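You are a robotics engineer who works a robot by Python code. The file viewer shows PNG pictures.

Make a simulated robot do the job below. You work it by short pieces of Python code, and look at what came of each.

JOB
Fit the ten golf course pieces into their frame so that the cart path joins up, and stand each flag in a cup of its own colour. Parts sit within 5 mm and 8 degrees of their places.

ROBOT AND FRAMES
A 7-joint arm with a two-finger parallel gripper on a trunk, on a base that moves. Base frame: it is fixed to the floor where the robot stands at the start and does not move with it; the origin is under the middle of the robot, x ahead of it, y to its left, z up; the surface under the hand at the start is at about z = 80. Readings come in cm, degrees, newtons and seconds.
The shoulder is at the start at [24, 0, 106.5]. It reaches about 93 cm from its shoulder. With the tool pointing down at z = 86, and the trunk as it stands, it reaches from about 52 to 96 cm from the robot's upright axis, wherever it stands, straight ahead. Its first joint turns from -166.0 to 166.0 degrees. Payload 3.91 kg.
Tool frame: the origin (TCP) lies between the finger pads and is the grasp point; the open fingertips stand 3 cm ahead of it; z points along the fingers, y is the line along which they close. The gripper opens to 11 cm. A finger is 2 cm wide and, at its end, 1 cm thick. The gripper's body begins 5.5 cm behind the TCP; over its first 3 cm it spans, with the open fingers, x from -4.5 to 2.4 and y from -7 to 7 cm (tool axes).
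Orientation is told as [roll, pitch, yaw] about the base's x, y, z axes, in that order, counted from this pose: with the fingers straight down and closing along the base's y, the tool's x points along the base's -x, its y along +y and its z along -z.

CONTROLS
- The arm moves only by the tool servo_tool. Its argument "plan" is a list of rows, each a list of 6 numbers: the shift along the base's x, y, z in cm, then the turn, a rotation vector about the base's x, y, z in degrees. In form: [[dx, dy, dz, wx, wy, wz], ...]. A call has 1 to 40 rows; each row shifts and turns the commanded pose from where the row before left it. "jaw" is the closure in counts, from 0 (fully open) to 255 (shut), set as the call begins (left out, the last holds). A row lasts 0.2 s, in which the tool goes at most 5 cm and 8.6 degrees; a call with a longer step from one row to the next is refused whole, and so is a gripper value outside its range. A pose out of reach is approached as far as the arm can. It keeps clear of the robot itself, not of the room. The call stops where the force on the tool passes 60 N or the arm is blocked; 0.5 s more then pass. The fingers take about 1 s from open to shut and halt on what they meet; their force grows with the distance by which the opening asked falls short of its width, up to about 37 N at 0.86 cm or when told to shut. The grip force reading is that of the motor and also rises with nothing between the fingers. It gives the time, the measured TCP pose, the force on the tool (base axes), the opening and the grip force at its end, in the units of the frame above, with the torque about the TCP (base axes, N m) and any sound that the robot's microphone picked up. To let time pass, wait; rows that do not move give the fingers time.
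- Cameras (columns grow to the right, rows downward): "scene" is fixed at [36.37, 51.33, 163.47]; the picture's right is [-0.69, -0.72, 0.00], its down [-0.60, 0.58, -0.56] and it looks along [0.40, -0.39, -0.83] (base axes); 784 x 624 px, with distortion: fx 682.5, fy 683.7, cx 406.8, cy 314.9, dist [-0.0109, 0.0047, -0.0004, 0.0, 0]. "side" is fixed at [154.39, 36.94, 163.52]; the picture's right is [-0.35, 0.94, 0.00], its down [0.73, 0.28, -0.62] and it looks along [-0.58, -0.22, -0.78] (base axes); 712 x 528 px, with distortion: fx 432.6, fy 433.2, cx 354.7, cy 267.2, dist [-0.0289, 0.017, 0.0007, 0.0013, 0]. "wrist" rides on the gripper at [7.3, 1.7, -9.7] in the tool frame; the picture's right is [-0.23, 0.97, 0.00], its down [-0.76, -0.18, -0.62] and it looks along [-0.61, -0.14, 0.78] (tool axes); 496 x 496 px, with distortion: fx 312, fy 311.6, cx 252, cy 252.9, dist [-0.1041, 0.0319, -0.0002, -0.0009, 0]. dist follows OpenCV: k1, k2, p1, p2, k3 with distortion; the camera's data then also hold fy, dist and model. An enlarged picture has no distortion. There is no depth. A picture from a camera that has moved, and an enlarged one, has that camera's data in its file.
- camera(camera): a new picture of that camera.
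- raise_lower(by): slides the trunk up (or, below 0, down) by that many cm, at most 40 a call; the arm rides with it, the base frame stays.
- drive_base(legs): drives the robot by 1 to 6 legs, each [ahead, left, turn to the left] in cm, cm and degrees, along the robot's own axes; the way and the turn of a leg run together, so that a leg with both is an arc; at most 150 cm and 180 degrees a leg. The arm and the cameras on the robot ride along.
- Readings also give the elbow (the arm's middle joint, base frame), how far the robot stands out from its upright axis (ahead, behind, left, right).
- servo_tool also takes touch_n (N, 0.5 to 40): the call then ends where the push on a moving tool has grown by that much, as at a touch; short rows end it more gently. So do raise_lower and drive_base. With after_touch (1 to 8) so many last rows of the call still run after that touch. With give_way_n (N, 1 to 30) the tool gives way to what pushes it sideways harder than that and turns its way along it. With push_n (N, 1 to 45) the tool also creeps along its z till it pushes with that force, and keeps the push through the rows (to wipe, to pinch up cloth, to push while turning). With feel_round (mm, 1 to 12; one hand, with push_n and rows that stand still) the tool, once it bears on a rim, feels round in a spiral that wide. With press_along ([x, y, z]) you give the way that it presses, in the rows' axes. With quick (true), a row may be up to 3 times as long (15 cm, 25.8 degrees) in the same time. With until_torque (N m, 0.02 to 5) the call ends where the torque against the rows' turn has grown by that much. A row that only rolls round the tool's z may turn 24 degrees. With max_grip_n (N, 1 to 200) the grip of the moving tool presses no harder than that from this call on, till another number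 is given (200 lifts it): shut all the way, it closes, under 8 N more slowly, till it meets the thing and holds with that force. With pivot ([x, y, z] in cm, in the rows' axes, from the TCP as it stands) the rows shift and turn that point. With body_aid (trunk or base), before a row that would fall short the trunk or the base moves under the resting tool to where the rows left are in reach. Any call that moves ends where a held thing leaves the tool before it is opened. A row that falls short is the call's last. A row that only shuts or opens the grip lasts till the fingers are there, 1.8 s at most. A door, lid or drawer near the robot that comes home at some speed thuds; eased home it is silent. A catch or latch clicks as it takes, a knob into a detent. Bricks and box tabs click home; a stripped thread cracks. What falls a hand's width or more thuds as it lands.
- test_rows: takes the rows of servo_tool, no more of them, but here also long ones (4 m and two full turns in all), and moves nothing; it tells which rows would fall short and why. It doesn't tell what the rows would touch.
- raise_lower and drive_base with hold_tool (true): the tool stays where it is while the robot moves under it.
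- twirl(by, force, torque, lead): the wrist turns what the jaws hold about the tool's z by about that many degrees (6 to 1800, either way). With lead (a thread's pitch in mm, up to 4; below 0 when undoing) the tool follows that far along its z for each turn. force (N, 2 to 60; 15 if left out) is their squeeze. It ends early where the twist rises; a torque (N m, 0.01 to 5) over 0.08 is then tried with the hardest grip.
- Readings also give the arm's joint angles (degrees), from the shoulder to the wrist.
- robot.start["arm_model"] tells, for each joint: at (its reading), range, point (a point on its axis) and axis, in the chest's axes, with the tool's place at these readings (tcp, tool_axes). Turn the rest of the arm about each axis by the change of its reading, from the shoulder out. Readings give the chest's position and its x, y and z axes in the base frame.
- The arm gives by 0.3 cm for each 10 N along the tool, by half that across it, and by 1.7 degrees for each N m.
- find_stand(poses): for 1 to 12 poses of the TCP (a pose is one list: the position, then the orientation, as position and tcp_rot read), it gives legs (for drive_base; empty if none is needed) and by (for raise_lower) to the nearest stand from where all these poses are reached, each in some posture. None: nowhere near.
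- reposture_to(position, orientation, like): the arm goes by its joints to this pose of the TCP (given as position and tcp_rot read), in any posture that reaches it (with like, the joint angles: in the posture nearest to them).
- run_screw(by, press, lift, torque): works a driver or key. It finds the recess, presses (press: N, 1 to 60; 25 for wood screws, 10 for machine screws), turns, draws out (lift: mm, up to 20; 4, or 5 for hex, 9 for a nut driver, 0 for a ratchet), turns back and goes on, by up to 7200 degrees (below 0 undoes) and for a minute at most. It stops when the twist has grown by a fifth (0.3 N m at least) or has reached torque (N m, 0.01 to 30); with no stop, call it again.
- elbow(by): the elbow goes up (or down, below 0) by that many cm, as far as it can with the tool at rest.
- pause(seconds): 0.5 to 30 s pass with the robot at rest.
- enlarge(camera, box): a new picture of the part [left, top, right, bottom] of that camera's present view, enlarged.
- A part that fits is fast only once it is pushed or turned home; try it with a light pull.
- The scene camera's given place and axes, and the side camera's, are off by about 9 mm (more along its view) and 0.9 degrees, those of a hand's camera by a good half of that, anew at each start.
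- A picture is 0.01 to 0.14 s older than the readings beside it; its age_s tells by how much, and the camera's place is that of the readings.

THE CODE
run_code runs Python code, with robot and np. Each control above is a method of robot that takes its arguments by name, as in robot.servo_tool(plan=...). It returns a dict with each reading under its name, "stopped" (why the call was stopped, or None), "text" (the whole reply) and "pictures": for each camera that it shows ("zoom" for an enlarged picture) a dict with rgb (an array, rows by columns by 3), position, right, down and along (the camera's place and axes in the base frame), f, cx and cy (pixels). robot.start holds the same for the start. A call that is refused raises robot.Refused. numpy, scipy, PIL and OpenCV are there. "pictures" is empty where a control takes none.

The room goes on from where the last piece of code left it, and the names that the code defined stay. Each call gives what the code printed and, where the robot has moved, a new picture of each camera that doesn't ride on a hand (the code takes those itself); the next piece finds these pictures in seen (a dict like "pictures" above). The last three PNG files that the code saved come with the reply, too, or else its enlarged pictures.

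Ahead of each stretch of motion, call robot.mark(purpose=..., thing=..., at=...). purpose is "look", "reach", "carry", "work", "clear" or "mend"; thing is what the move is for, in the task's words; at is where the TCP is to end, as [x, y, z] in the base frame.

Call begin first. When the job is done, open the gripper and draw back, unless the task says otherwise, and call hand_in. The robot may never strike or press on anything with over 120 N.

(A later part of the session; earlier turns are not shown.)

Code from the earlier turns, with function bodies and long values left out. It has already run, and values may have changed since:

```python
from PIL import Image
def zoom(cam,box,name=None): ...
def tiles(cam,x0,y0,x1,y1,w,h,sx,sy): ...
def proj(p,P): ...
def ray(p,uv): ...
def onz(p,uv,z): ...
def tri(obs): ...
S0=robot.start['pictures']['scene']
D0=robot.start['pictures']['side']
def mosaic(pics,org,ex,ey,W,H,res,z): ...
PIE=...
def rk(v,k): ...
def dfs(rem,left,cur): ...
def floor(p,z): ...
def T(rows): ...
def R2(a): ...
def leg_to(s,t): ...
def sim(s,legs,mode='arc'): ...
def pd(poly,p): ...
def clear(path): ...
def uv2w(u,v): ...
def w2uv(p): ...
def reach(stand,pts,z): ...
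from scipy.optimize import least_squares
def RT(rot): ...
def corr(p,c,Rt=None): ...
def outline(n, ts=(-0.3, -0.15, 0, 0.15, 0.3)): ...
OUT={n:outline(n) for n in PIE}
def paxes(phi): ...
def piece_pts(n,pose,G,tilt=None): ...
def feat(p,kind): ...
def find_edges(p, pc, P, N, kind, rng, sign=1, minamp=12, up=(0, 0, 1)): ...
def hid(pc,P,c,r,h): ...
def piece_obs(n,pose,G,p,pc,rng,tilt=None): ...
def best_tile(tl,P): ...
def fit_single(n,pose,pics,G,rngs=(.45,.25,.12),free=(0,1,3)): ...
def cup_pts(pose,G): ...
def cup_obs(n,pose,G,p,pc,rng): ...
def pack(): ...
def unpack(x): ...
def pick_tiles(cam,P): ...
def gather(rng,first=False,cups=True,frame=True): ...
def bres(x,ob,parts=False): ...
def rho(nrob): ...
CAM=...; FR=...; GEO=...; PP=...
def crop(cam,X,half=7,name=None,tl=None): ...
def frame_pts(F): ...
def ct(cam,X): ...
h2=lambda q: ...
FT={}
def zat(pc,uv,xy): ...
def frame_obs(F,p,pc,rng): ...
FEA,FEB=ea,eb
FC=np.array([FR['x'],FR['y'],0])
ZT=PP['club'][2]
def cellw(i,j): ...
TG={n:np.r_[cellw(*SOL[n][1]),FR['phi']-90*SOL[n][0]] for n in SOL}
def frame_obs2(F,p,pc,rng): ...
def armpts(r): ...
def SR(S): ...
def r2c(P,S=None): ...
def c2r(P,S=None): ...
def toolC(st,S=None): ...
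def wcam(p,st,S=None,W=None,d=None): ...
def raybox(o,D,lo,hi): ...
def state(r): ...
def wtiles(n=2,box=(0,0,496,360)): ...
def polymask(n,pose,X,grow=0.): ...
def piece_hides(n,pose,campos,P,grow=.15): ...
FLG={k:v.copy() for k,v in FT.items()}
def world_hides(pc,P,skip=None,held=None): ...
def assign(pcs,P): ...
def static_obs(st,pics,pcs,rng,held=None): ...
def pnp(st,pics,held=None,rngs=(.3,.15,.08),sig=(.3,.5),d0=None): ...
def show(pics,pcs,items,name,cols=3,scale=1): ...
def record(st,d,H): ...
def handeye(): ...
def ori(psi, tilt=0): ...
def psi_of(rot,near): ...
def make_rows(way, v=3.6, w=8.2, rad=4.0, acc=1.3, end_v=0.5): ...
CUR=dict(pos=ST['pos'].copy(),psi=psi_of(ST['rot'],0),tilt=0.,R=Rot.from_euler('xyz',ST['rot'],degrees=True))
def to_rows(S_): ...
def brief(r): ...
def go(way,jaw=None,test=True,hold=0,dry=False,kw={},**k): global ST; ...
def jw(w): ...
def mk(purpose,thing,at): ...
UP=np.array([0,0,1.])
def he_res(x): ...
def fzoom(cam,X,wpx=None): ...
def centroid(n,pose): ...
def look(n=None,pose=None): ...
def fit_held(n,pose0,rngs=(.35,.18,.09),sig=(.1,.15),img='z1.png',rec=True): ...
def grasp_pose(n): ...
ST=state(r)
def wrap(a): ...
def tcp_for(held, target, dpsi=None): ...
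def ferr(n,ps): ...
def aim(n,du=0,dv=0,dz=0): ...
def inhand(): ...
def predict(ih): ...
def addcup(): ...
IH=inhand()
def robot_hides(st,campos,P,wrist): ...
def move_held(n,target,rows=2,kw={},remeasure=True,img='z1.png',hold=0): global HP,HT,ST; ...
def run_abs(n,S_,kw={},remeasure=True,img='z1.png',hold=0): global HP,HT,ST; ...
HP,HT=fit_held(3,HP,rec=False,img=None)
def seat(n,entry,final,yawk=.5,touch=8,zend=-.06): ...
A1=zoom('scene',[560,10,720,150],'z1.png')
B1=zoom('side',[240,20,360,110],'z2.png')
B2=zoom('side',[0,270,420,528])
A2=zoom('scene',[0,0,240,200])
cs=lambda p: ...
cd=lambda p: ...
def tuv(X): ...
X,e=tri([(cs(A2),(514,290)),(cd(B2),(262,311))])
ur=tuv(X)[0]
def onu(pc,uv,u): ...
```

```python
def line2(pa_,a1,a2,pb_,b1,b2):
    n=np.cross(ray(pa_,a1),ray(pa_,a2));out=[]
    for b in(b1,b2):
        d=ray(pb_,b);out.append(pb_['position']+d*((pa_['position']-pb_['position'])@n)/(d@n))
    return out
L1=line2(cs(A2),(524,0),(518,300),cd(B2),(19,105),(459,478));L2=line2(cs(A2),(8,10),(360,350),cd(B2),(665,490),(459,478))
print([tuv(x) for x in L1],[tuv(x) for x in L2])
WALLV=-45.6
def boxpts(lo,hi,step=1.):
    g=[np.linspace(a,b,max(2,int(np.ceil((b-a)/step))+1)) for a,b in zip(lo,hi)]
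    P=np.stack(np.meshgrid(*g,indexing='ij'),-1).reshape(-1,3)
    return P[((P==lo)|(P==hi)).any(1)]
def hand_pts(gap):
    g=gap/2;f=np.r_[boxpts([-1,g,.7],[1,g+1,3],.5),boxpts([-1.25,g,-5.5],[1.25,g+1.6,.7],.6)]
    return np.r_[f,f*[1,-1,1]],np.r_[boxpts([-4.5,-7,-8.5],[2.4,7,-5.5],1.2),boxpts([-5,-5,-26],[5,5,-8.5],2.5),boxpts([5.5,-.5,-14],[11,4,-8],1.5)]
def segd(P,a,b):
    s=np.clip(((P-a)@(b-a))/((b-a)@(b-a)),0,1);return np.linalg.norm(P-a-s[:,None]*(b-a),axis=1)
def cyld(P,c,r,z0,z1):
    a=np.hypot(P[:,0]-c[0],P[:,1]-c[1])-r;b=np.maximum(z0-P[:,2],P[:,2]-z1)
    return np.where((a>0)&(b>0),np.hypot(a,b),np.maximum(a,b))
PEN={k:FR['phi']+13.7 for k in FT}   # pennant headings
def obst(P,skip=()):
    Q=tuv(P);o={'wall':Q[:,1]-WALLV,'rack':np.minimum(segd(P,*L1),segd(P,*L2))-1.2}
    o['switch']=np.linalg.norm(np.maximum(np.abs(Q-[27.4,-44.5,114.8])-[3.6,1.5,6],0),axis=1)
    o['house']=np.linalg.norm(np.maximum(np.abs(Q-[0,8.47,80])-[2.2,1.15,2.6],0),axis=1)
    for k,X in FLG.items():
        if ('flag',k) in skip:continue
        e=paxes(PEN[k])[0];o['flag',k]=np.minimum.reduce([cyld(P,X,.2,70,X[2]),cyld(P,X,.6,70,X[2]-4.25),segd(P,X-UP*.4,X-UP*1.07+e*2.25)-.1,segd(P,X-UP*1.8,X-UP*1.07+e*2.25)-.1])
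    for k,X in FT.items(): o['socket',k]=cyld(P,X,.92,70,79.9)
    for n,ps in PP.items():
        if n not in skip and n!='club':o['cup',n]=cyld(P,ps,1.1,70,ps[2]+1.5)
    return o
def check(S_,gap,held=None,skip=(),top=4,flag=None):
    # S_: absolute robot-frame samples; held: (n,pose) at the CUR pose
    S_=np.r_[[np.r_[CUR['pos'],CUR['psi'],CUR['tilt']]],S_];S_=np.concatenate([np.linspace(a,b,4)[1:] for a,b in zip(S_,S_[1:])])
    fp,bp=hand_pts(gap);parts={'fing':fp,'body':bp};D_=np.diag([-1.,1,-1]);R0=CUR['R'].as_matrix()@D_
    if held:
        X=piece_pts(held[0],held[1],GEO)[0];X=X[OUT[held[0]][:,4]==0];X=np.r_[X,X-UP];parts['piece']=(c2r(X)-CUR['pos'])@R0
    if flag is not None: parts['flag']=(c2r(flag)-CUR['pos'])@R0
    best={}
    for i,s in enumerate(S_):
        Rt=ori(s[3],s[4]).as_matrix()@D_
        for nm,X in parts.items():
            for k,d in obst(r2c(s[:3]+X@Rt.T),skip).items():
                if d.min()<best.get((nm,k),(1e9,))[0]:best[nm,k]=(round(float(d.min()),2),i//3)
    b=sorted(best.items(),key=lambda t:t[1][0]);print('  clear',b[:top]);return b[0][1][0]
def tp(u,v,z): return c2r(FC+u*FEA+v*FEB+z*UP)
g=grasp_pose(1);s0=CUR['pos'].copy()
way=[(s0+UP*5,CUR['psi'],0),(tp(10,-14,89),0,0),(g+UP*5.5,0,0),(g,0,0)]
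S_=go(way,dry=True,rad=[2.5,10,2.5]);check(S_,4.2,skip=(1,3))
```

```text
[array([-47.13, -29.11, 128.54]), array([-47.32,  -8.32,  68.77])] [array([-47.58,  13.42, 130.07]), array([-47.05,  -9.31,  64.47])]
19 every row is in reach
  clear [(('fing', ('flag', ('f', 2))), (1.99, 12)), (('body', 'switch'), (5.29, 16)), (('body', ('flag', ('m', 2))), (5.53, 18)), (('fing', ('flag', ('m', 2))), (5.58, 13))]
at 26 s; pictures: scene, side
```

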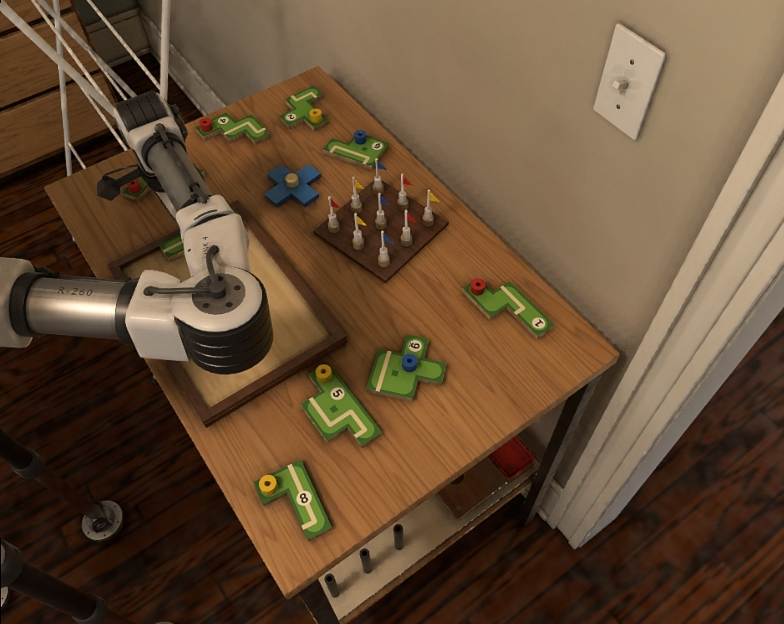

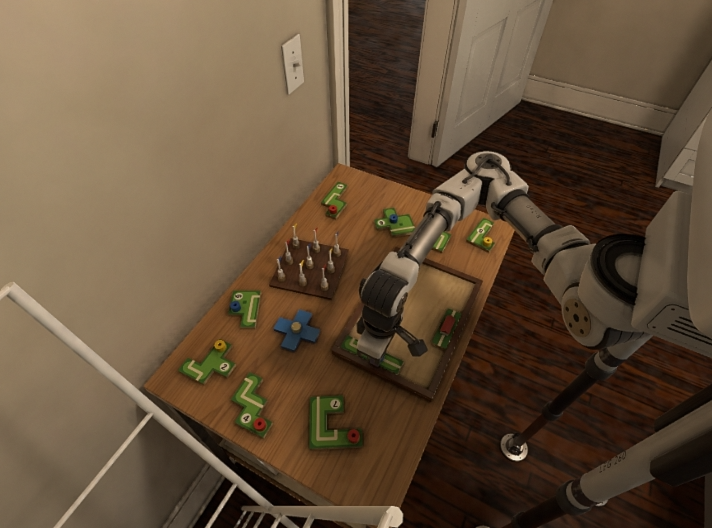

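```python
def release(thing,w=4.2):
    global ST
    mk('clear',thing,CUR['pos']+UP*4)
    r=robot.servo_tool(plan=[[0.]*6],jaw=jw(w));ST=state(r);brief(r)
def refit_static(ns,verbose=True):
    # placed pieces, from the fixed cameras
    for n in ns:
        pics=[(p,corr(p,CAM[c])) for c in CAM for p in [fzoom(c,centroid(n,PP[n]))]];pose=PP[n].copy()
        for rng in(.15,.07):
            P,_=piece_pts(n,pose,GEO);ob=[]
            for p,pc in pics:
                q,nn,ok,sc=piece_obs(n,pose,GEO,p,pc,rng);ob.append((pc,q,nn,ok&~robot_hides(ST,pc['position'],P,False)&~world_hides(pc,P,n),sc))
            nr=sum(o[3].sum() for o in ob);x0=pose.copy()
            def res(x):
                P,_=piece_pts(n,x[:4],GEO,x[4:]);return np.concatenate([(((proj(pc,P)-q)*nn).sum(1)*sc)[ok]/.02 for pc,q,nn,ok,sc in ob]+[(x-np.r_[x0,0,0])/[.3,.3,.1,1,.5,.5]])
            s=least_squares(res,np.r_[pose,0,0],loss=rho(nr));pose=s.x[:4]
        if nr>15:PP[n]=pose.copy()
        if verbose:print('  piece',n,ferr(n,pose) if n in TG else pose,'tilt',s.x[4:],[int(o[3].sum()) for o in ob],round(float(np.median(np.abs(s.fun[:nr])))*.02,3) if nr else '')
def grip(n):
    global ST,HP,HT
    r=robot.servo_tool(plan=[[0.]*6],jaw=255);ST=state(r);brief(r)
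    look(n,PP[n]);HP,HT=fit_held(n,PP[n]);print(' moved',HP-PP[n],'in hand',inhand());addcup();handeye()
release('golf course piece 3')
g=grasp_pose(1);s0=CUR['pos'].copy()
way=[(s0+UP*5,CUR['psi'],0),(tp(14,-12,88.5),0,0),(g+UP*5.5,0,0),(g,0,0)]
S_=make_rows([(CUR['pos'],CUR['psi'],0)]+way,rad=[2.5,10,2.5]);assert check(S_,4.2,skip=(1,3))>2
mk('reach','golf course piece 1',g)
r=go(way,rad=[2.5,10,2.5])
grip(1);refit_static([3])
```

```text
t 26.3 pos [112.94, 27.41, 83.13] rot [0.1, 0.0, -97.5] F [0.5, 0.3, -0.4] gap 4.17 grip 0.1 q [47.2, 87.3, -94.6, 132.9, 84.8, -88.4, 85.5] elb [78.49, 38.45, 104.8] trunk 10.2   
    ['mean force: [-0.33, 0.06, 1.39]', "joints allow a turn about the tool's z of: [90.0, -250.0]"]
  clear [(('fing', ('flag', ('f', 2))), (4.23, 13)), (('body', 'switch'), (5.29, 17)), (('body', ('flag', ('m', 2))), (5.53, 19)), (('body', ('flag', ('b', 2))), (6.73, 19))]
t 30.7 pos [74.28, 1.23, 82.07] rot [0.1, 0.0, -97.5] F [-0.6, -0.2, -0.4] gap 4.17 grip 0.1 q [44.1, 85.8, -89.0, 48.9, 86.2, -87.9, 4.4] elb [79.84, 36.79, 104.41] trunk 10.2   
    ["joints allow a turn about the tool's z of: [160.0, -170.0]"]
   err [-0.04  0.12 -0.06] [-0.01 -0.1   0.23]
t 31.9 pos [74.29, 1.23, 82.05] rot [0.1, -0.1, -97.5] F [0.1, 0.7, 0.5] gap 2.11 grip 37.0 q [44.1, 85.7, -89.0, 48.9, 86.2, -87.9, 4.5] elb [79.84, 36.79, 104.41] trunk 10.2   
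    ['mean force: [0.12, -0.14, 0.12]', "joints allow a turn about the tool's z of: [160.0, -170.0]"]
 held 1 [ 74.2    1.23  78.93 172.64] tilt [0.02 0.  ] d [ 0.11 -0.02  0.02 -0.02 -0.04  0.04] sd [0.01 0.01 0.03 0.13] {'wrist': (41, 0.003), 'scene': (61, 0.002), 'side': (17, 0.002)} static 0 
 moved [-0.   -0.   -0.01  0.04] in hand (array([-0.12,  0.04,  3.18]), np.float64(-89.86043054157312))
HE [-0.11 -0.04  0.09  0.12  0.02 -0.15 -0.45] [-0.41 -0.45  0.03 -0.18  0.01  0.07] rms 0.61 sd [0.03 0.06 0.08]
  piece 3 [-0.06 -0.03 -0.    0.19] tilt [-0.01 -0.06] [67, 68] 0.002
at 32 s; pictures: scene, side, z1.png
```

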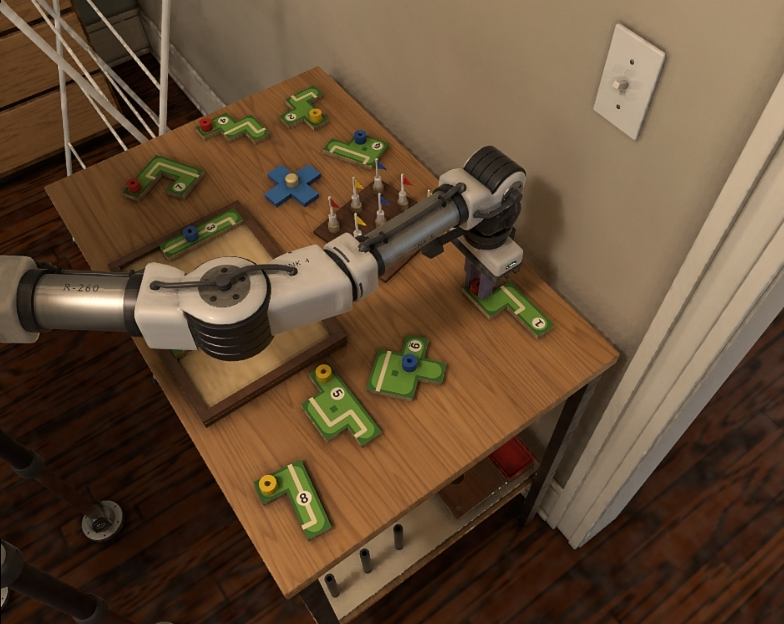

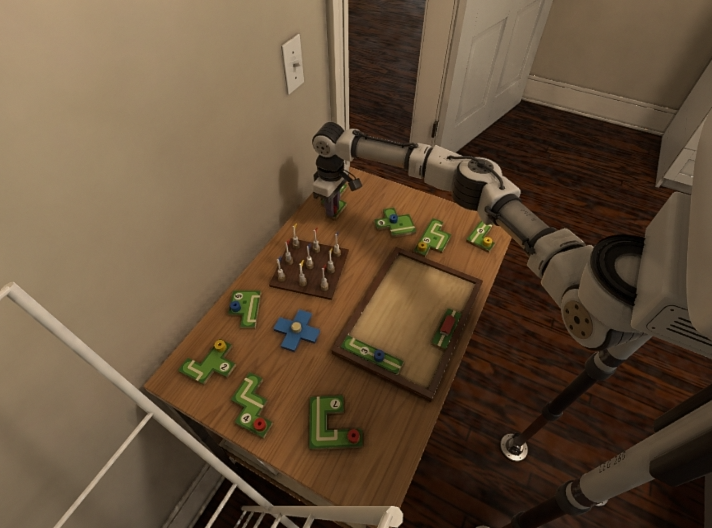

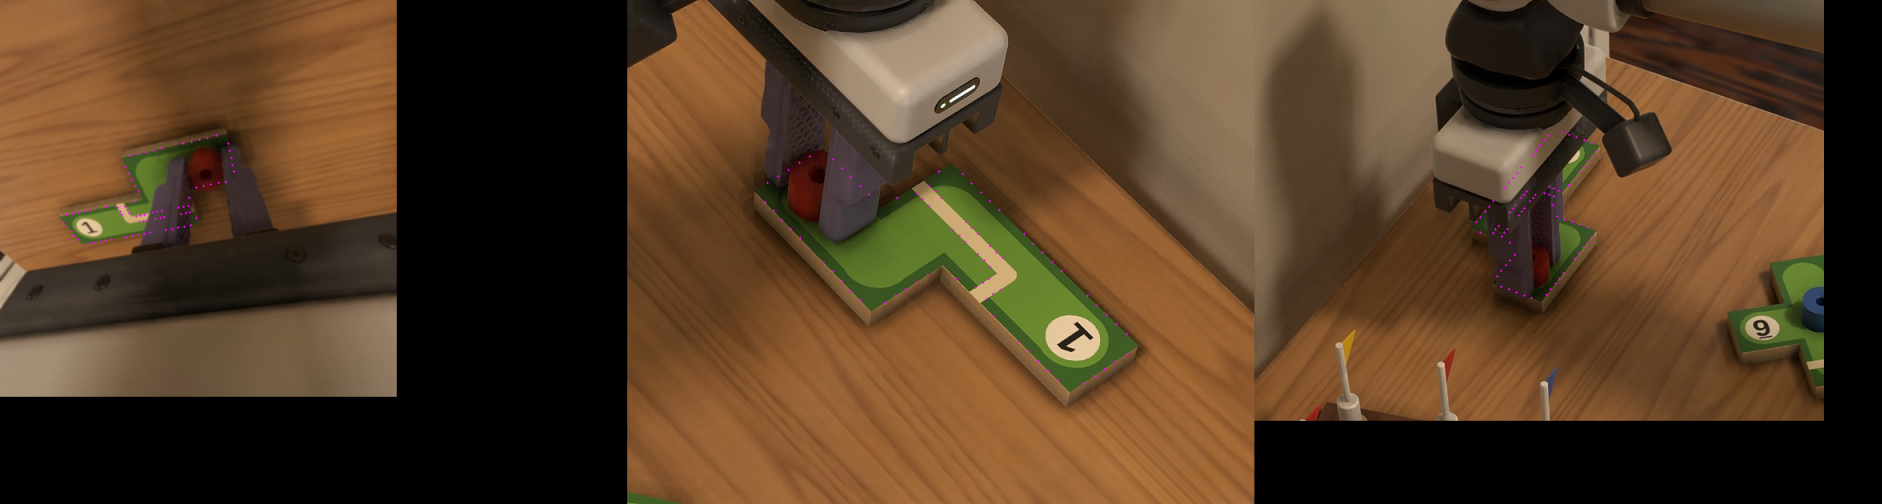

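```python
def carry(n,mids,dpsi,du=0,dv=0,lift=5.5,zc=None,rad=None,dz=1.4,minclear=1.0,dry=False):
    global HP,HT,IH
    IH=inhand();p,a=tcp_for(HP,aim(n,du,dv,dz),dpsi);s0=CUR['pos'].copy();a0=CUR['psi'];t=CUR['tilt'];zc=zc or s0[2]+lift
    way=[(s0+UP*lift,a0,t)]+[(tp(u,v,z),a0+(a-a0)*f,t) for u,v,z,f in mids]+[(np.r_[p[:2],zc],a,t),(p,a,t)]
    rad=rad or [2.2]+[10]*len(mids)+[1.6]
    S_=make_rows([(CUR['pos'],a0,t)]+way,rad=rad);c=check(S_,2.2,held=(n,HP),skip=(n,),top=5)
    if dry: go(way,rad=rad,dry=True);return
    assert c>minclear
    mk('carry','golf course piece %s'%(n or 'pond'),p-UP*dz)
    r=go(way,rad=rad);pr=predict(IH);look(n,pr);HP,HT=fit_held(n,pr);print('pred',ferr(n,pr),'meas',ferr(n,HP));addcup();handeye()
carry(1,[(19,-13,88.5,.3)],180,lift=6,zc=88.5,dry=True)
```

```text
clear [(('piece', 'house'), (0.62, 25)), (('fing', 'house'), (1.24, 26)), (('piece', ('flag', ('f', 2))), (3.1, 12)), (('piece', ('cup', 3)), (3.13, 22)), (('piece', ('cup', 9)), (4.59, 8))]
28 would fall short: row 25, 26 (row 25: joint 4 at its end (1 is at the shoulder); short by 0.5 cm and 2.0 degrees; the last pose is in reach with the trunk moved by -10.0 cm; with body_aid the robot looks for a place from which the rows are in reach)
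at 32 s; pictures: scene, side
```

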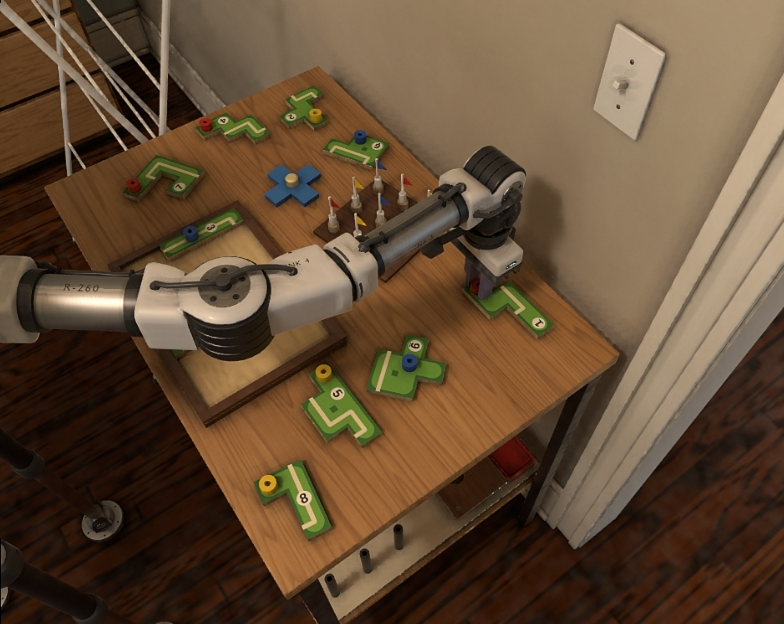

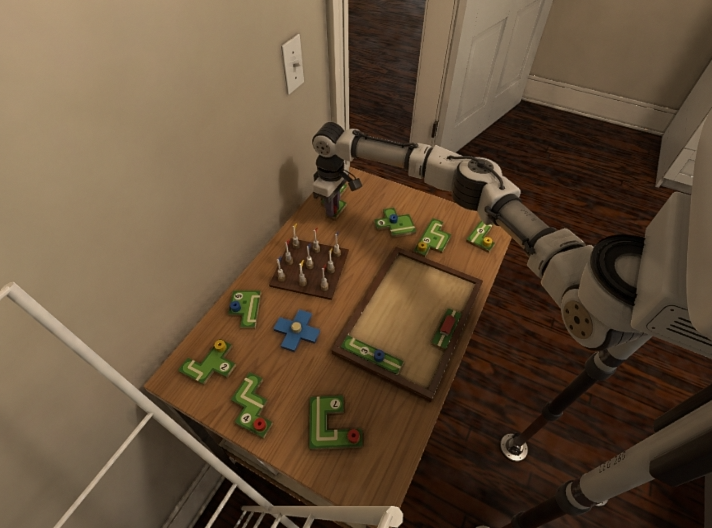

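```python
ih=inhand()
mk('carry','golf course piece 1',CUR['pos']+UP*9)
r=robot.raise_lower(by=9);ST=state(r);brief(r);print(r['chest position'])
CUR['pos']=CUR['pos']+UP*9
HP=predict(ih);look(1,HP);HP,HT=fit_held(1,HP);print(inhand(),ih)
def carry(n,mids,dpsi,du=0,dv=0,lift=5.5,zc=None,rad=None,dz=1.4,minclear=.55,dry=False):
    global HP,HT,IH
    IH=inhand();p,a=tcp_for(HP,aim(n,du,dv,dz),dpsi);s0=CUR['pos'].copy();a0=CUR['psi'];t=CUR['tilt'];zc=zc or s0[2]+lift
    way=([(s0+UP*lift,a0,t)] if lift else [])+[(tp(u,v,z),a0+(a-a0)*f,t) for u,v,z,f in mids]+[(np.r_[p[:2],zc],a,t),(p,a,t)]
    rad=rad or ([2.2] if lift else [])+[10]*len(mids)+[1.6]
    S_=make_rows([(CUR['pos'],a0,t)]+way,rad=rad);c=check(S_,2.2,held=(n,HP),skip=(n,),top=5)
    if dry: go(way,rad=rad,dry=True);return
    assert c>minclear
    mk('carry','golf course piece %s'%(n or 'pond'),p-UP*dz)
    r=go(way,rad=rad);pr=predict(IH);look(n,pr);HP,HT=fit_held(n,pr);print('pred',ferr(n,pr),'meas',ferr(n,HP));addcup();handeye()
carry(1,[(16,-14,91,.33)],180,lift=0,zc=88.5,dry=True)
```

```text
t 33.6 pos [74.44, 1.09, 91.03] rot [0.1, -0.1, -97.5] F [0.8, -0.2, -0.3] gap 2.11 grip 37.2 q [44.1, 86.4, -90.3, 49.0, 87.5, -87.3, 4.6] elb [79.83, 36.68, 113.32] trunk 1.2   
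[107.25, 71.74, 115.58]
 held 1 [  74.25    1.23   87.83 -187.36] tilt [ 0.1  -0.02] d [ 0.06  0.09 -0.06  0.02 -0.03  0.05] sd [0.01 0.01 0.01 0.08] {'wrist': (44, 0.004), 'scene': (68, 0.002), 'side': (22, 0.001)} static 0 
(array([ 0.02, -0.12,  3.23]), np.float64(-89.86343888959985)) (array([-0.12, -0.  ,  3.19]), np.float64(-89.86043054157312))
  clear [(('piece', 'house'), (0.62, 23)), (('fing', 'house'), (1.22, 25)), (('piece', ('flag', ('f', 2))), (1.39, 10)), (('piece', ('flag', ('f', 1))), (2.97, 12)), (('piece', ('cup', 3)), (3.26, 20))]
26 every row is in reach
at 34 s; pictures: scene, side, z1.png
```

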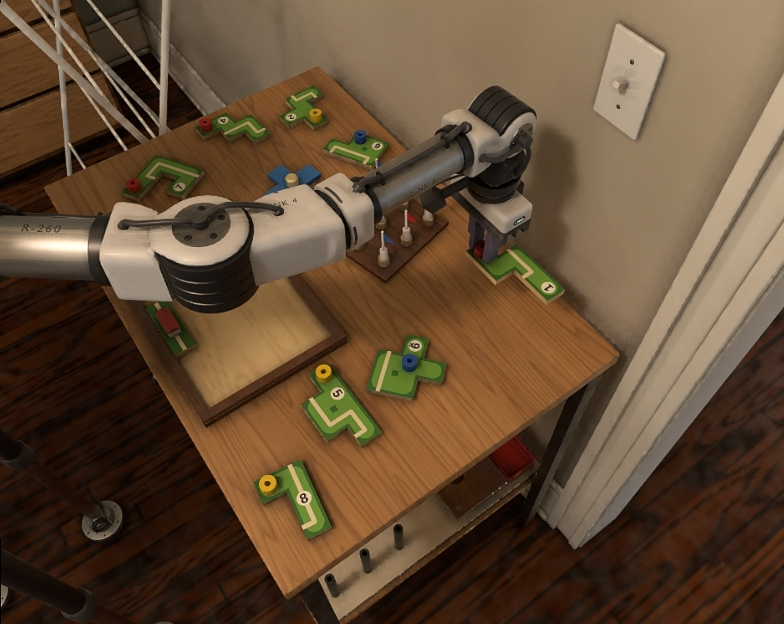

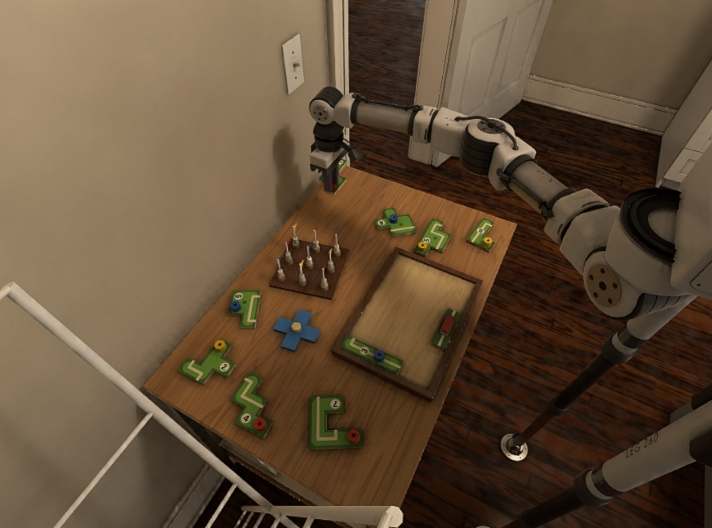

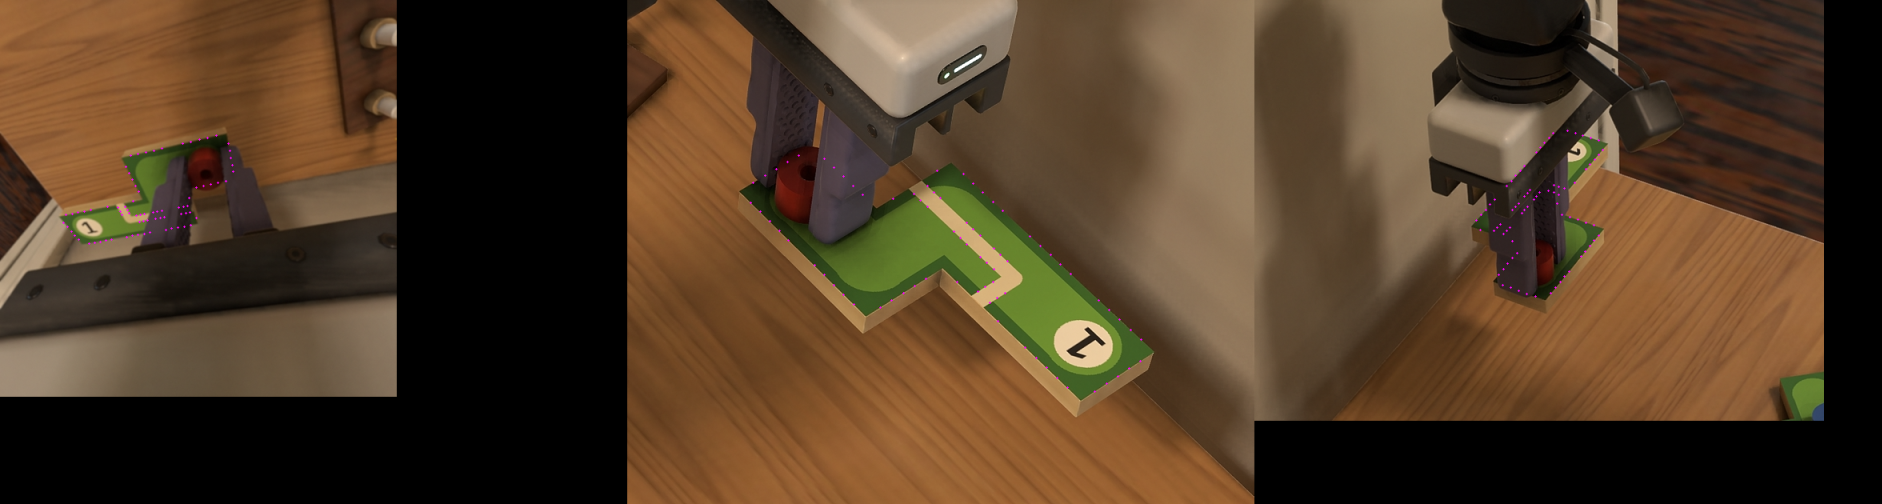

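```python
carry(1,[(18,-12,91,.3)],180,lift=0,zc=88.5)
```

```text
clear [(('piece', 'house'), (0.62, 23)), (('fing', 'house'), (1.22, 25)), (('piece', ('cup', 3)), (3.43, 20)), (('piece', ('flag', ('f', 2))), (3.53, 10)), (('piece', ('flag', ('f', 1))), (5.08, 11))]
t 39.3 pos [103.6, 35.6, 84.63] rot [-0.1, -0.2, 81.9] F [-0.6, -0.5, -0.1] gap 2.11 grip 37.4 q [70.1, 85.4, -111.9, 144.8, 69.6, -81.4, -102.9] elb [71.87, 51.17, 111.76] trunk 1.2   
    ["joints allow a turn about the tool's z of: [290.0, -80.0]"]
   err [ 0.02  0.1  -0.12] [ 0.18 -0.13  0.  ]
 held 1 [103.38  35.3   81.58  -7.8 ] tilt [ 0.11 -0.18] d [-0.24 -0.37  0.01 -0.24 -0.14  0.06] sd [0.01 0.01 0.02 0.06] {'wrist': (43, 0.002), 'scene': (4, 0.004), 'side': (61, 0.004)} static 67 0.005
pred [-0.14  0.1   1.38 -0.23] meas [ 0.06 -0.1   1.44 -0.06]
HE [-0.17 -0.19  0.01  0.04 -0.01 -0.16 -0.55] [-0.26 -0.39 -0.07 -0.11  0.09  0.06] rms 0.76 sd [0.02 0.04 0.07]
at 39 s; pictures: scene, side, z1.png
```

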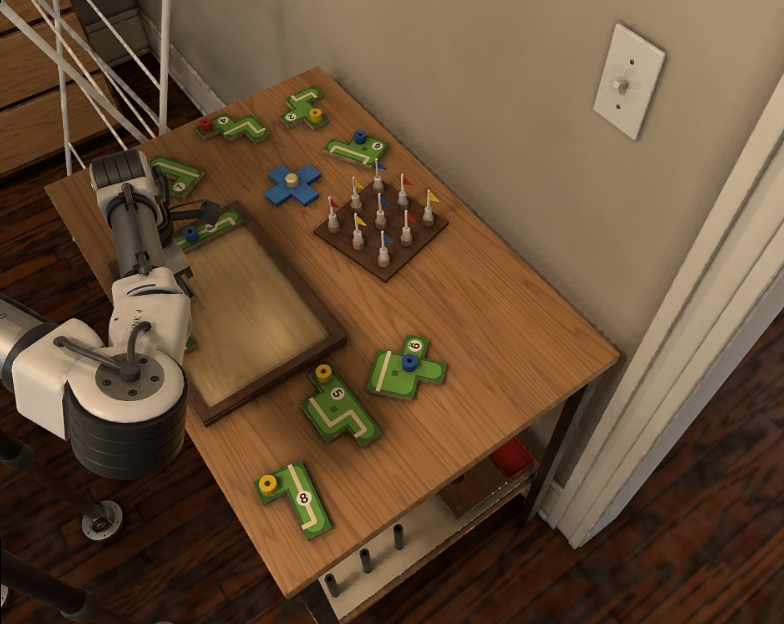

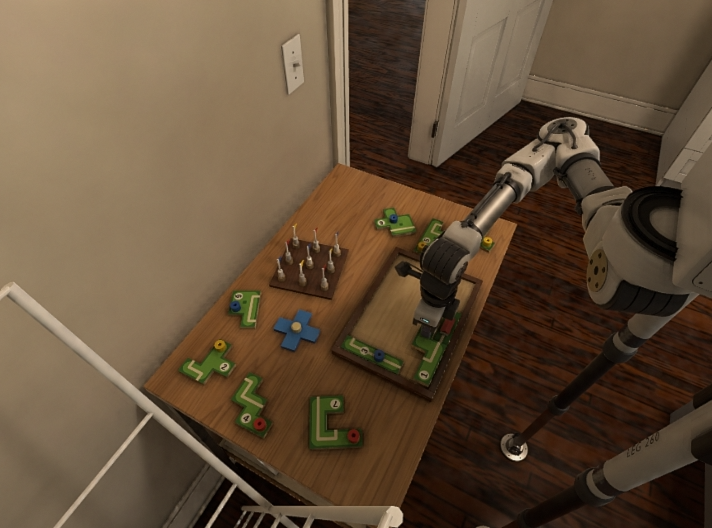

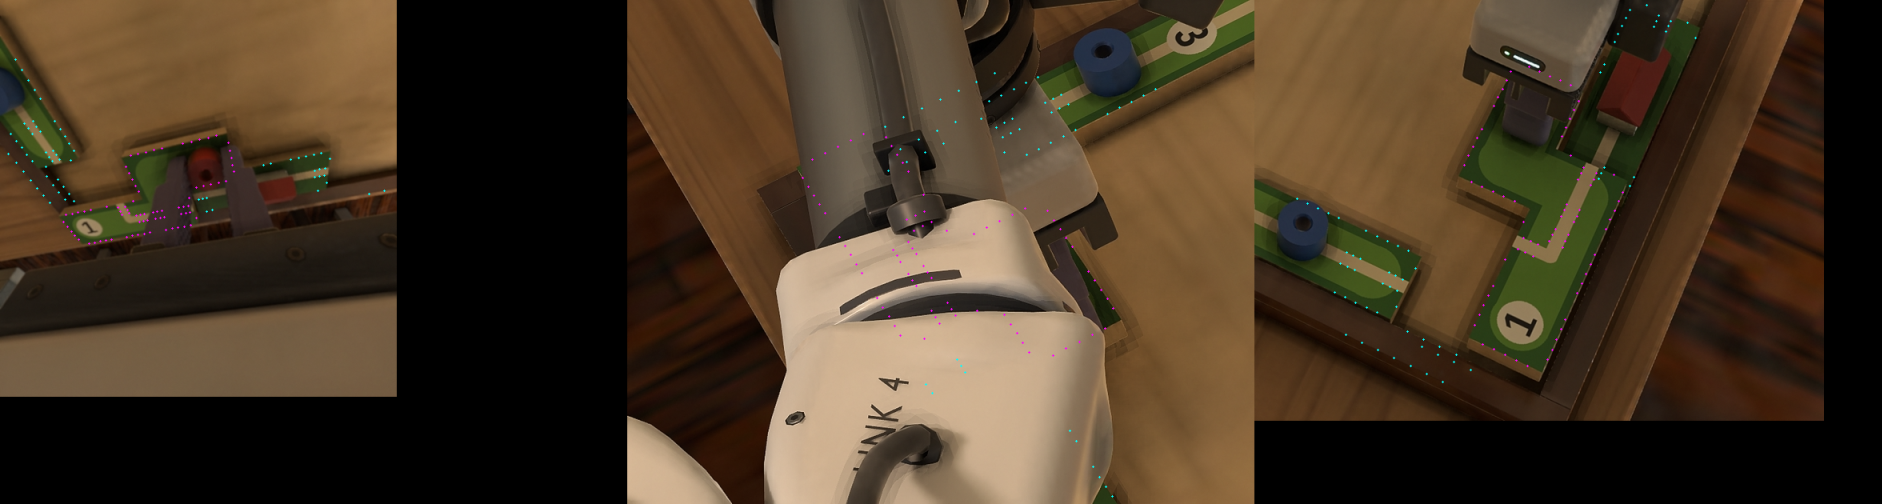

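```python
HP,HT=fit_held(1,HP,rec=False,img=None);print(ferr(1,HP))
def seat(n,entry,final,yawk=.6,touch=8,zend=-.06):
    e=ferr(n,HP);yo=e[3]*(1-yawk);S_=[]
    zs=[e[2]-.12,1.08,.8,.5,.2,zend] if e[2]>1.25 else np.linspace(e[2],zend,6)[1:]
    for k,z in enumerate(zs):
        f=np.clip((.6-z)/.5,0,1);uv=np.array(entry)*(1-f)+np.array(final)*f
        p,a=tcp_for(HP,aim(n,uv[0],uv[1],z)+[0,0,0,yo]);S_.append(np.r_[p,a,CUR['tilt']])
    return run_abs(n,np.array(S_),kw=dict(touch_n=touch))
r=seat(1,(-.015,-.05),(-.04,.06))
```

```text
held 1 [103.38  35.3   81.58  -7.8 ] tilt [ 0.13 -0.19] d [-0.09 -0.09  0.01 -0.08 -0.08  0.04] sd [0.01 0.01 0.02 0.06] {'wrist': (42, 0.002), 'scene': (3, 0.003), 'side': (61, 0.004)} static 67 0.004
[ 0.07 -0.1   1.44 -0.06]
t 40.9 pos [103.61, 35.78, 83.27] rot [0.0, -0.2, 81.9] F [-0.4, 0.8, 1.6] gap 2.11 grip 36.9 q [69.7, 84.3, -114.4, 144.0, 66.9, -80.7, -102.5] elb [71.68, 51.33, 110.93] trunk 0.7   
    ["joints allow a turn about the tool's z of: [290.0, -90.0]"]
 held 1 [103.54  35.36  80.14  -7.82] tilt [ 0.18 -0.16] d [ 0.05 -0.05 -0.   -0.02 -0.04 -0.01] sd [0.01 0.01 0.02 0.06] {'wrist': (44, 0.003), 'scene': (3, 0.0), 'side': (63, 0.001)} static 69 0.005
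pred [ 0.08  0.08  0.09 -0.06] meas [-0.09 -0.02 -0.   -0.09]
at 41 s; pictures: scene, side, z1.png
```

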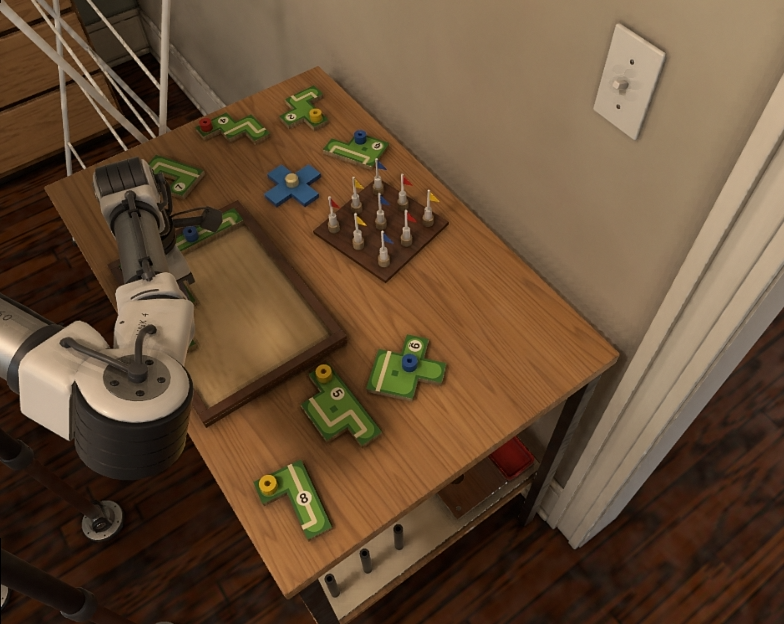

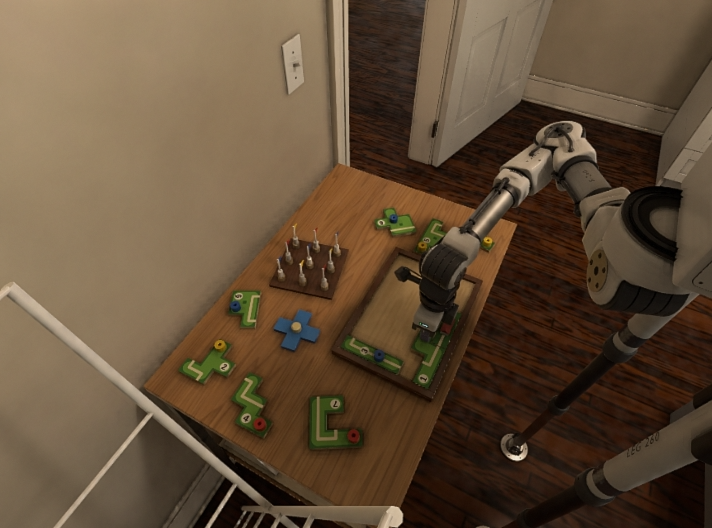

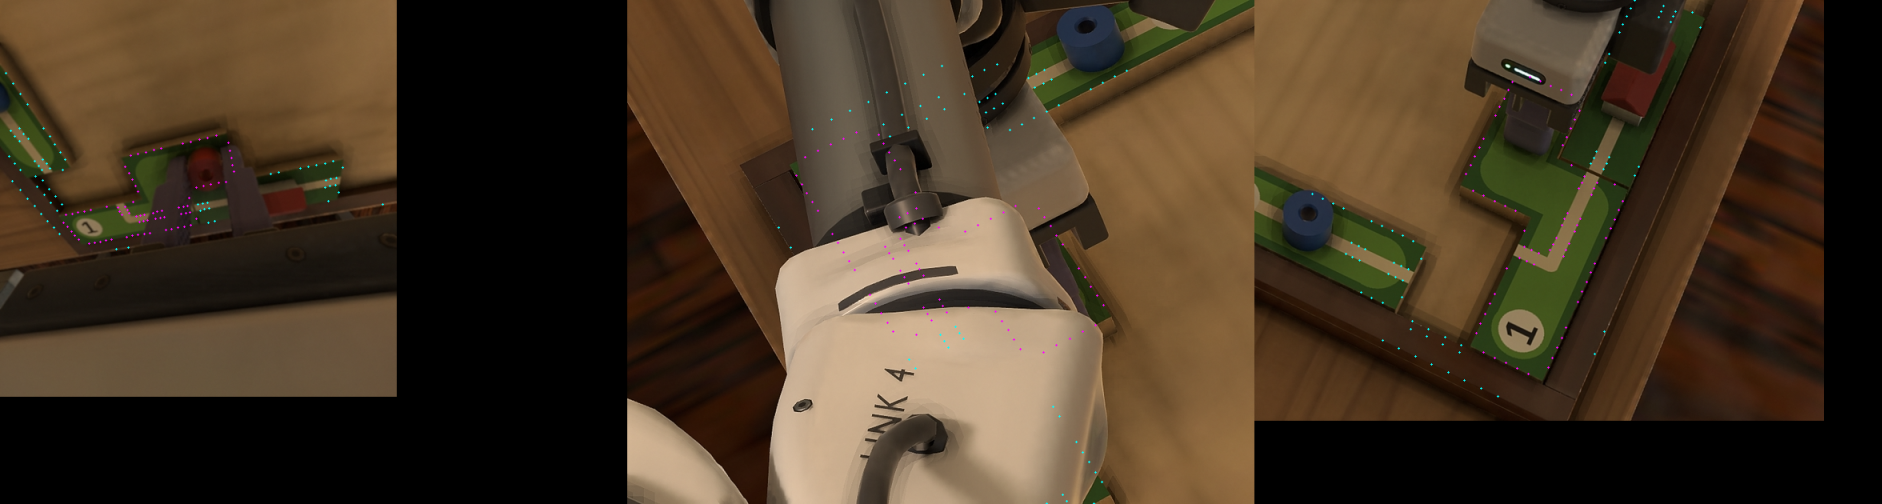

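```python
def fetch(prev,n,psi,mids=(),lift=5,rad=None,minclear=.6,dry=False,w=4.2,zc=5.5):
    g=grasp_pose(n);s0=CUR['pos'].copy();a0=CUR['psi']
    way=[(s0+UP*lift,a0,CUR['tilt'])]+[(tp(u,v,z),a0+(psi-a0)*f,0) for u,v,z,f in mids]+[(g+UP*zc,psi,0),(g,psi,0)]
    rad=rad or [2.2]+[10]*len(mids)+[2.5]
    S_=make_rows([(CUR['pos'],a0,CUR['tilt'])]+way,rad=rad);c=check(S_,w,skip=(n,))
    if dry: go(way,rad=rad,dry=True);return
    assert c>minclear
    t=T(to_rows(S_))['text'];assert 'every row' in t,t
    release('golf course piece %s'%(prev or 'pond'),w)
    mk('reach','golf course piece %s'%(n or 'pond'),g);r=go(way,rad=rad,test=False);assert not r['stopped']
    grip(n)
PP[1]=HP.copy()
fetch(1,2,15)
refit_static([3,1])
```

```text
clear [(('fing', ('cup', 1)), (0.97, 0)), (('fing', 'house'), (1.02, 0)), (('fing', ('cup', 3)), (3.91, 5)), (('fing', ('cup', 0)), (4.46, 14))]
t 41.7 pos [103.61, 35.79, 83.27] rot [0.0, -0.1, 81.9] F [-1.1, -0.5, 0.6] gap 4.19 grip 0.0 q [69.6, 84.3, -114.5, 144.0, 66.8, -80.7, -102.4] elb [71.68, 51.33, 110.93] trunk 0.7   
    ['mean force: [-0.16, 0.21, 0.35]', "joints allow a turn about the tool's z of: [290.0, -90.0]"]
t 47.3 pos [122.2, -5.91, 82.09] rot [-0.2, -0.1, -82.4] F [0.2, -0.1, -0.5] gap 4.19 grip 0.1 q [-4.1, 75.3, -79.8, 34.9, 73.1, -83.7, 22.9] elb [106.99, 26.7, 107.58] trunk 0.7   
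    ["joints allow a turn about the tool's z of: [150.0, -190.0]"]
   err [-0.05 -0.07 -0.09] [-0.13  0.19  0.33]
t 48.5 pos [122.23, -5.9, 82.12] rot [-0.2, -0.1, -82.4] F [0.8, -1.0, 0.1] gap 2.02 grip 37.7 q [-4.1, 75.3, -79.7, 34.9, 73.0, -83.7, 22.9] elb [106.99, 26.7, 107.58] trunk 0.7   
    ['mean force: [0.15, 0.01, 0.04]', "joints allow a turn about the tool's z of: [150.0, -190.0]"]
 held 2 [121.83  -5.94  78.95 174.27] tilt [0.04 0.06] d [ 0.03  0.03  0.04 -0.03 -0.04 -0.05] sd [0.   0.01 0.01 0.06] {'wrist': (64, 0.002), 'scene': (34, 0.002), 'side': (66, 0.002)} static 57 0.008
 moved [-0.02 -0.01  0.01 -0.03] in hand (array([0.06, 0.02, 3.19]), np.float64(-103.3327913006799))
HE [-0.16 -0.2   0.01  0.01 -0.02 -0.15 -0.54] [-0.24 -0.39 -0.08 -0.1   0.1   0.08] rms 0.72 sd [0.02 0.02 0.07]
  piece 3 [-0.06 -0.03 -0.    0.19] tilt [-0.02 -0.08] [67, 68] 0.002
  piece 1 [-0.09 -0.02 -0.01 -0.08] tilt [0.03 0.  ] [78, 73] 0.002
at 49 s; pictures: scene, side, z1.png
```

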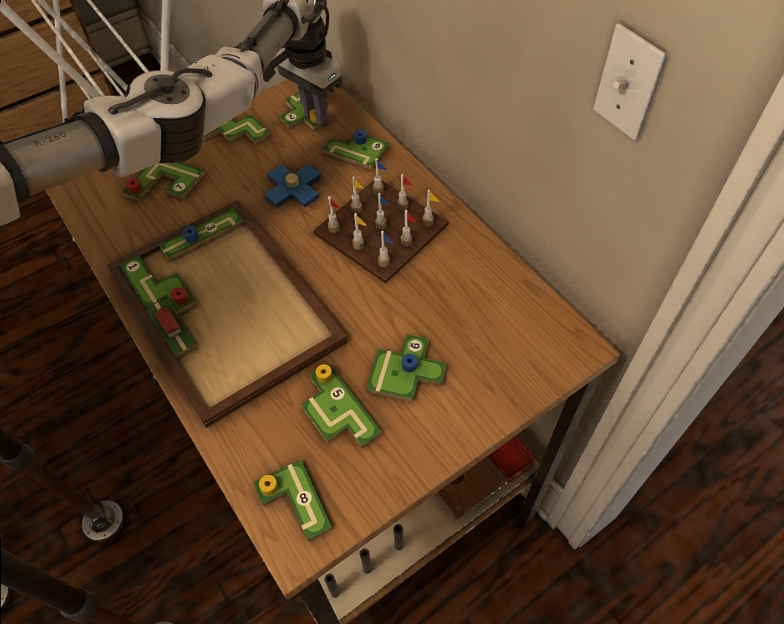

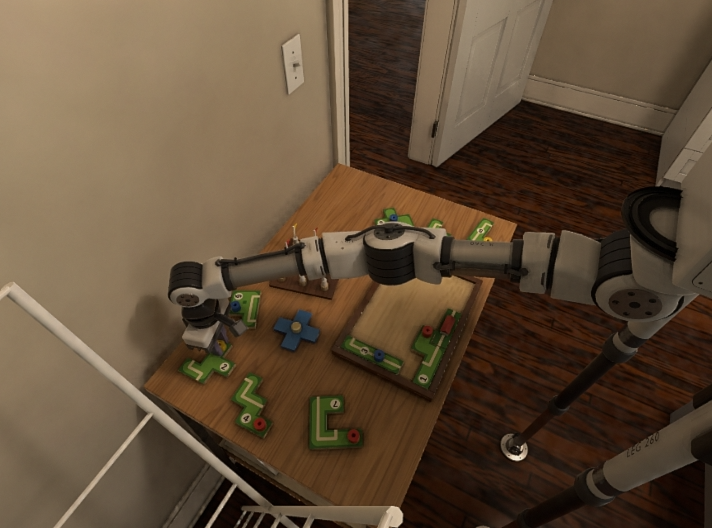

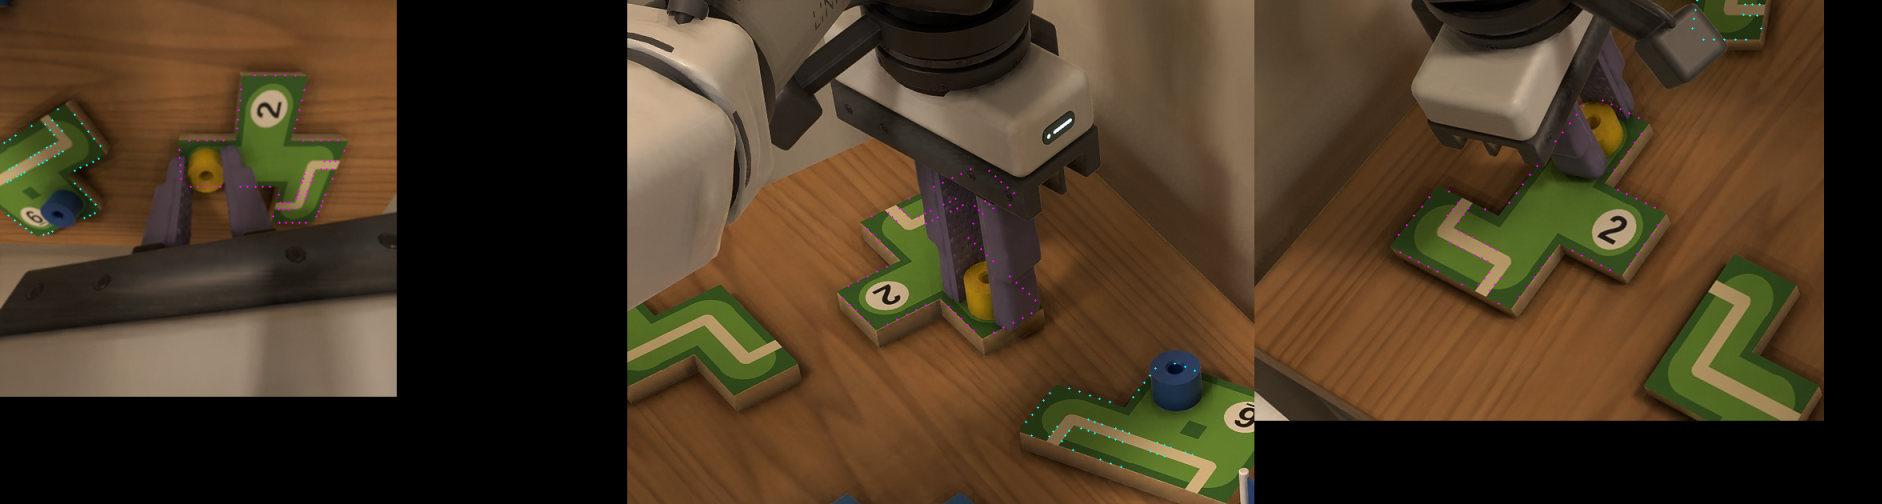

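```python
PLACED=[3,1,'club']
def dense(n,pose,g=None):
    g=GEO['g'] if g is None else g
    d=PIE[n];cs=set(d['c']);o=[];h=GEO['p']/2
    for c in d['c']:
        for e in[(1,0),(-1,0),(0,1),(0,-1)]:
            if (c[0]+e[0],c[1]+e[1]) not in cs:
                for t in(-1,-.5,0,.5,1):
                    o.append(((c[0]-d['cup'][0])*2*h+e[0]*(h-g/2)-e[1]*t*(h-g/2),(c[1]-d['cup'][1])*2*h+e[1]*(h-g/2)+e[0]*t*(h-g/2)))
    o=np.array(o);ea,eb=paxes(pose[3]);return np.asarray(pose[:3])+o[:,:1]*ea+o[:,1:]*eb
def pdist(n,pose,X):
    ea,eb=paxes(pose[3]);d=X-pose[:3];a=d@ea;b=d@eb;cu=PIE[n]['cup'];p=GEO['p']
    return np.min([np.maximum(np.abs(a-(c[0]-cu[0])*p),np.abs(b-(c[1]-cu[1])*p))-p/2 for c in PIE[n]['c']],0)+(GEO['g']/2 if n!='club' else .03)
def gaps(n,pose):
    X=dense(n,pose);Q=tuv(X);o={'wallU':(FR['wi']-np.abs(Q[:,0])).min(),'wallV':(FR['hi']-np.abs(Q[:,1])).min()}
    for m in PLACED:
        if m!=n:o[m]=min(pdist(m,PP[m],X).min(),pdist(n,pose,dense(m,PP[m])).min())
    return {k:round(float(v),3) for k,v in o.items() if v<.6}
def room(n,lim=.12):
    best=[]
    for du in np.arange(-lim,lim+.001,.02):
        for dv in np.arange(-lim,lim+.001,.02):
            best.append((min(gaps(n,aim(n,du,dv)).values())-.1*np.hypot(du,dv),round(du,2),round(dv,2)))
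    b=max(best);print(' room',n,b[1:],gaps(n,aim(n,b[1],b[2])));return b[1:]
E=room(2)
carry(2,[],88,*E,lift=5.5,zc=88)
```

```text
room 2 (np.float64(-0.04), np.float64(0.0)) {'wallU': 0.07, 3: 0.108, 1: 0.05}
  clear [(('piece', ('cup', 3)), (0.66, 14)), (('fing', ('cup', 3)), (1.24, 15)), (('piece', ('cup', 1)), (1.79, 15)), (('piece', ('cup', 0)), (3.56, 6)), (('fing', ('cup', 0)), (4.57, 7))]
t 52.2 pos [109.52, 28.12, 84.81] rot [0.2, 0.1, 5.4] F [0.2, 0.8, -0.5] gap 2.02 grip 37.1 q [54.9, 76.2, -102.8, 132.3, 71.3, -90.2, -24.3] elb [76.59, 42.93, 106.0] trunk 0.7   
    ["joints allow a turn about the tool's z of: [210.0, -150.0]"]
   err [-0.01  0.06  0.03] [0.19 0.12 0.13]
 held 2 [109.25  27.79  81.73 -98.07] tilt [0.23 0.24] d [-0.01  0.02 -0.07 -0.06 -0.11  0.04] sd [0.01 0.   0.02 0.06] {'wrist': (55, 0.004), 'scene': (39, 0.005), 'side': (51, 0.003)} static 107 0.009
pred [ 0.06  0.1   1.48 -0.2 ] meas [ 0.01  0.02  1.6  -0.34]
HE [-0.16 -0.2   0.01 -0.   -0.02 -0.15 -0.53] [-0.24 -0.39 -0.08 -0.1   0.08  0.07] rms 0.73 sd [0.02 0.02 0.07]
at 52 s; pictures: scene, side, z1.png
```

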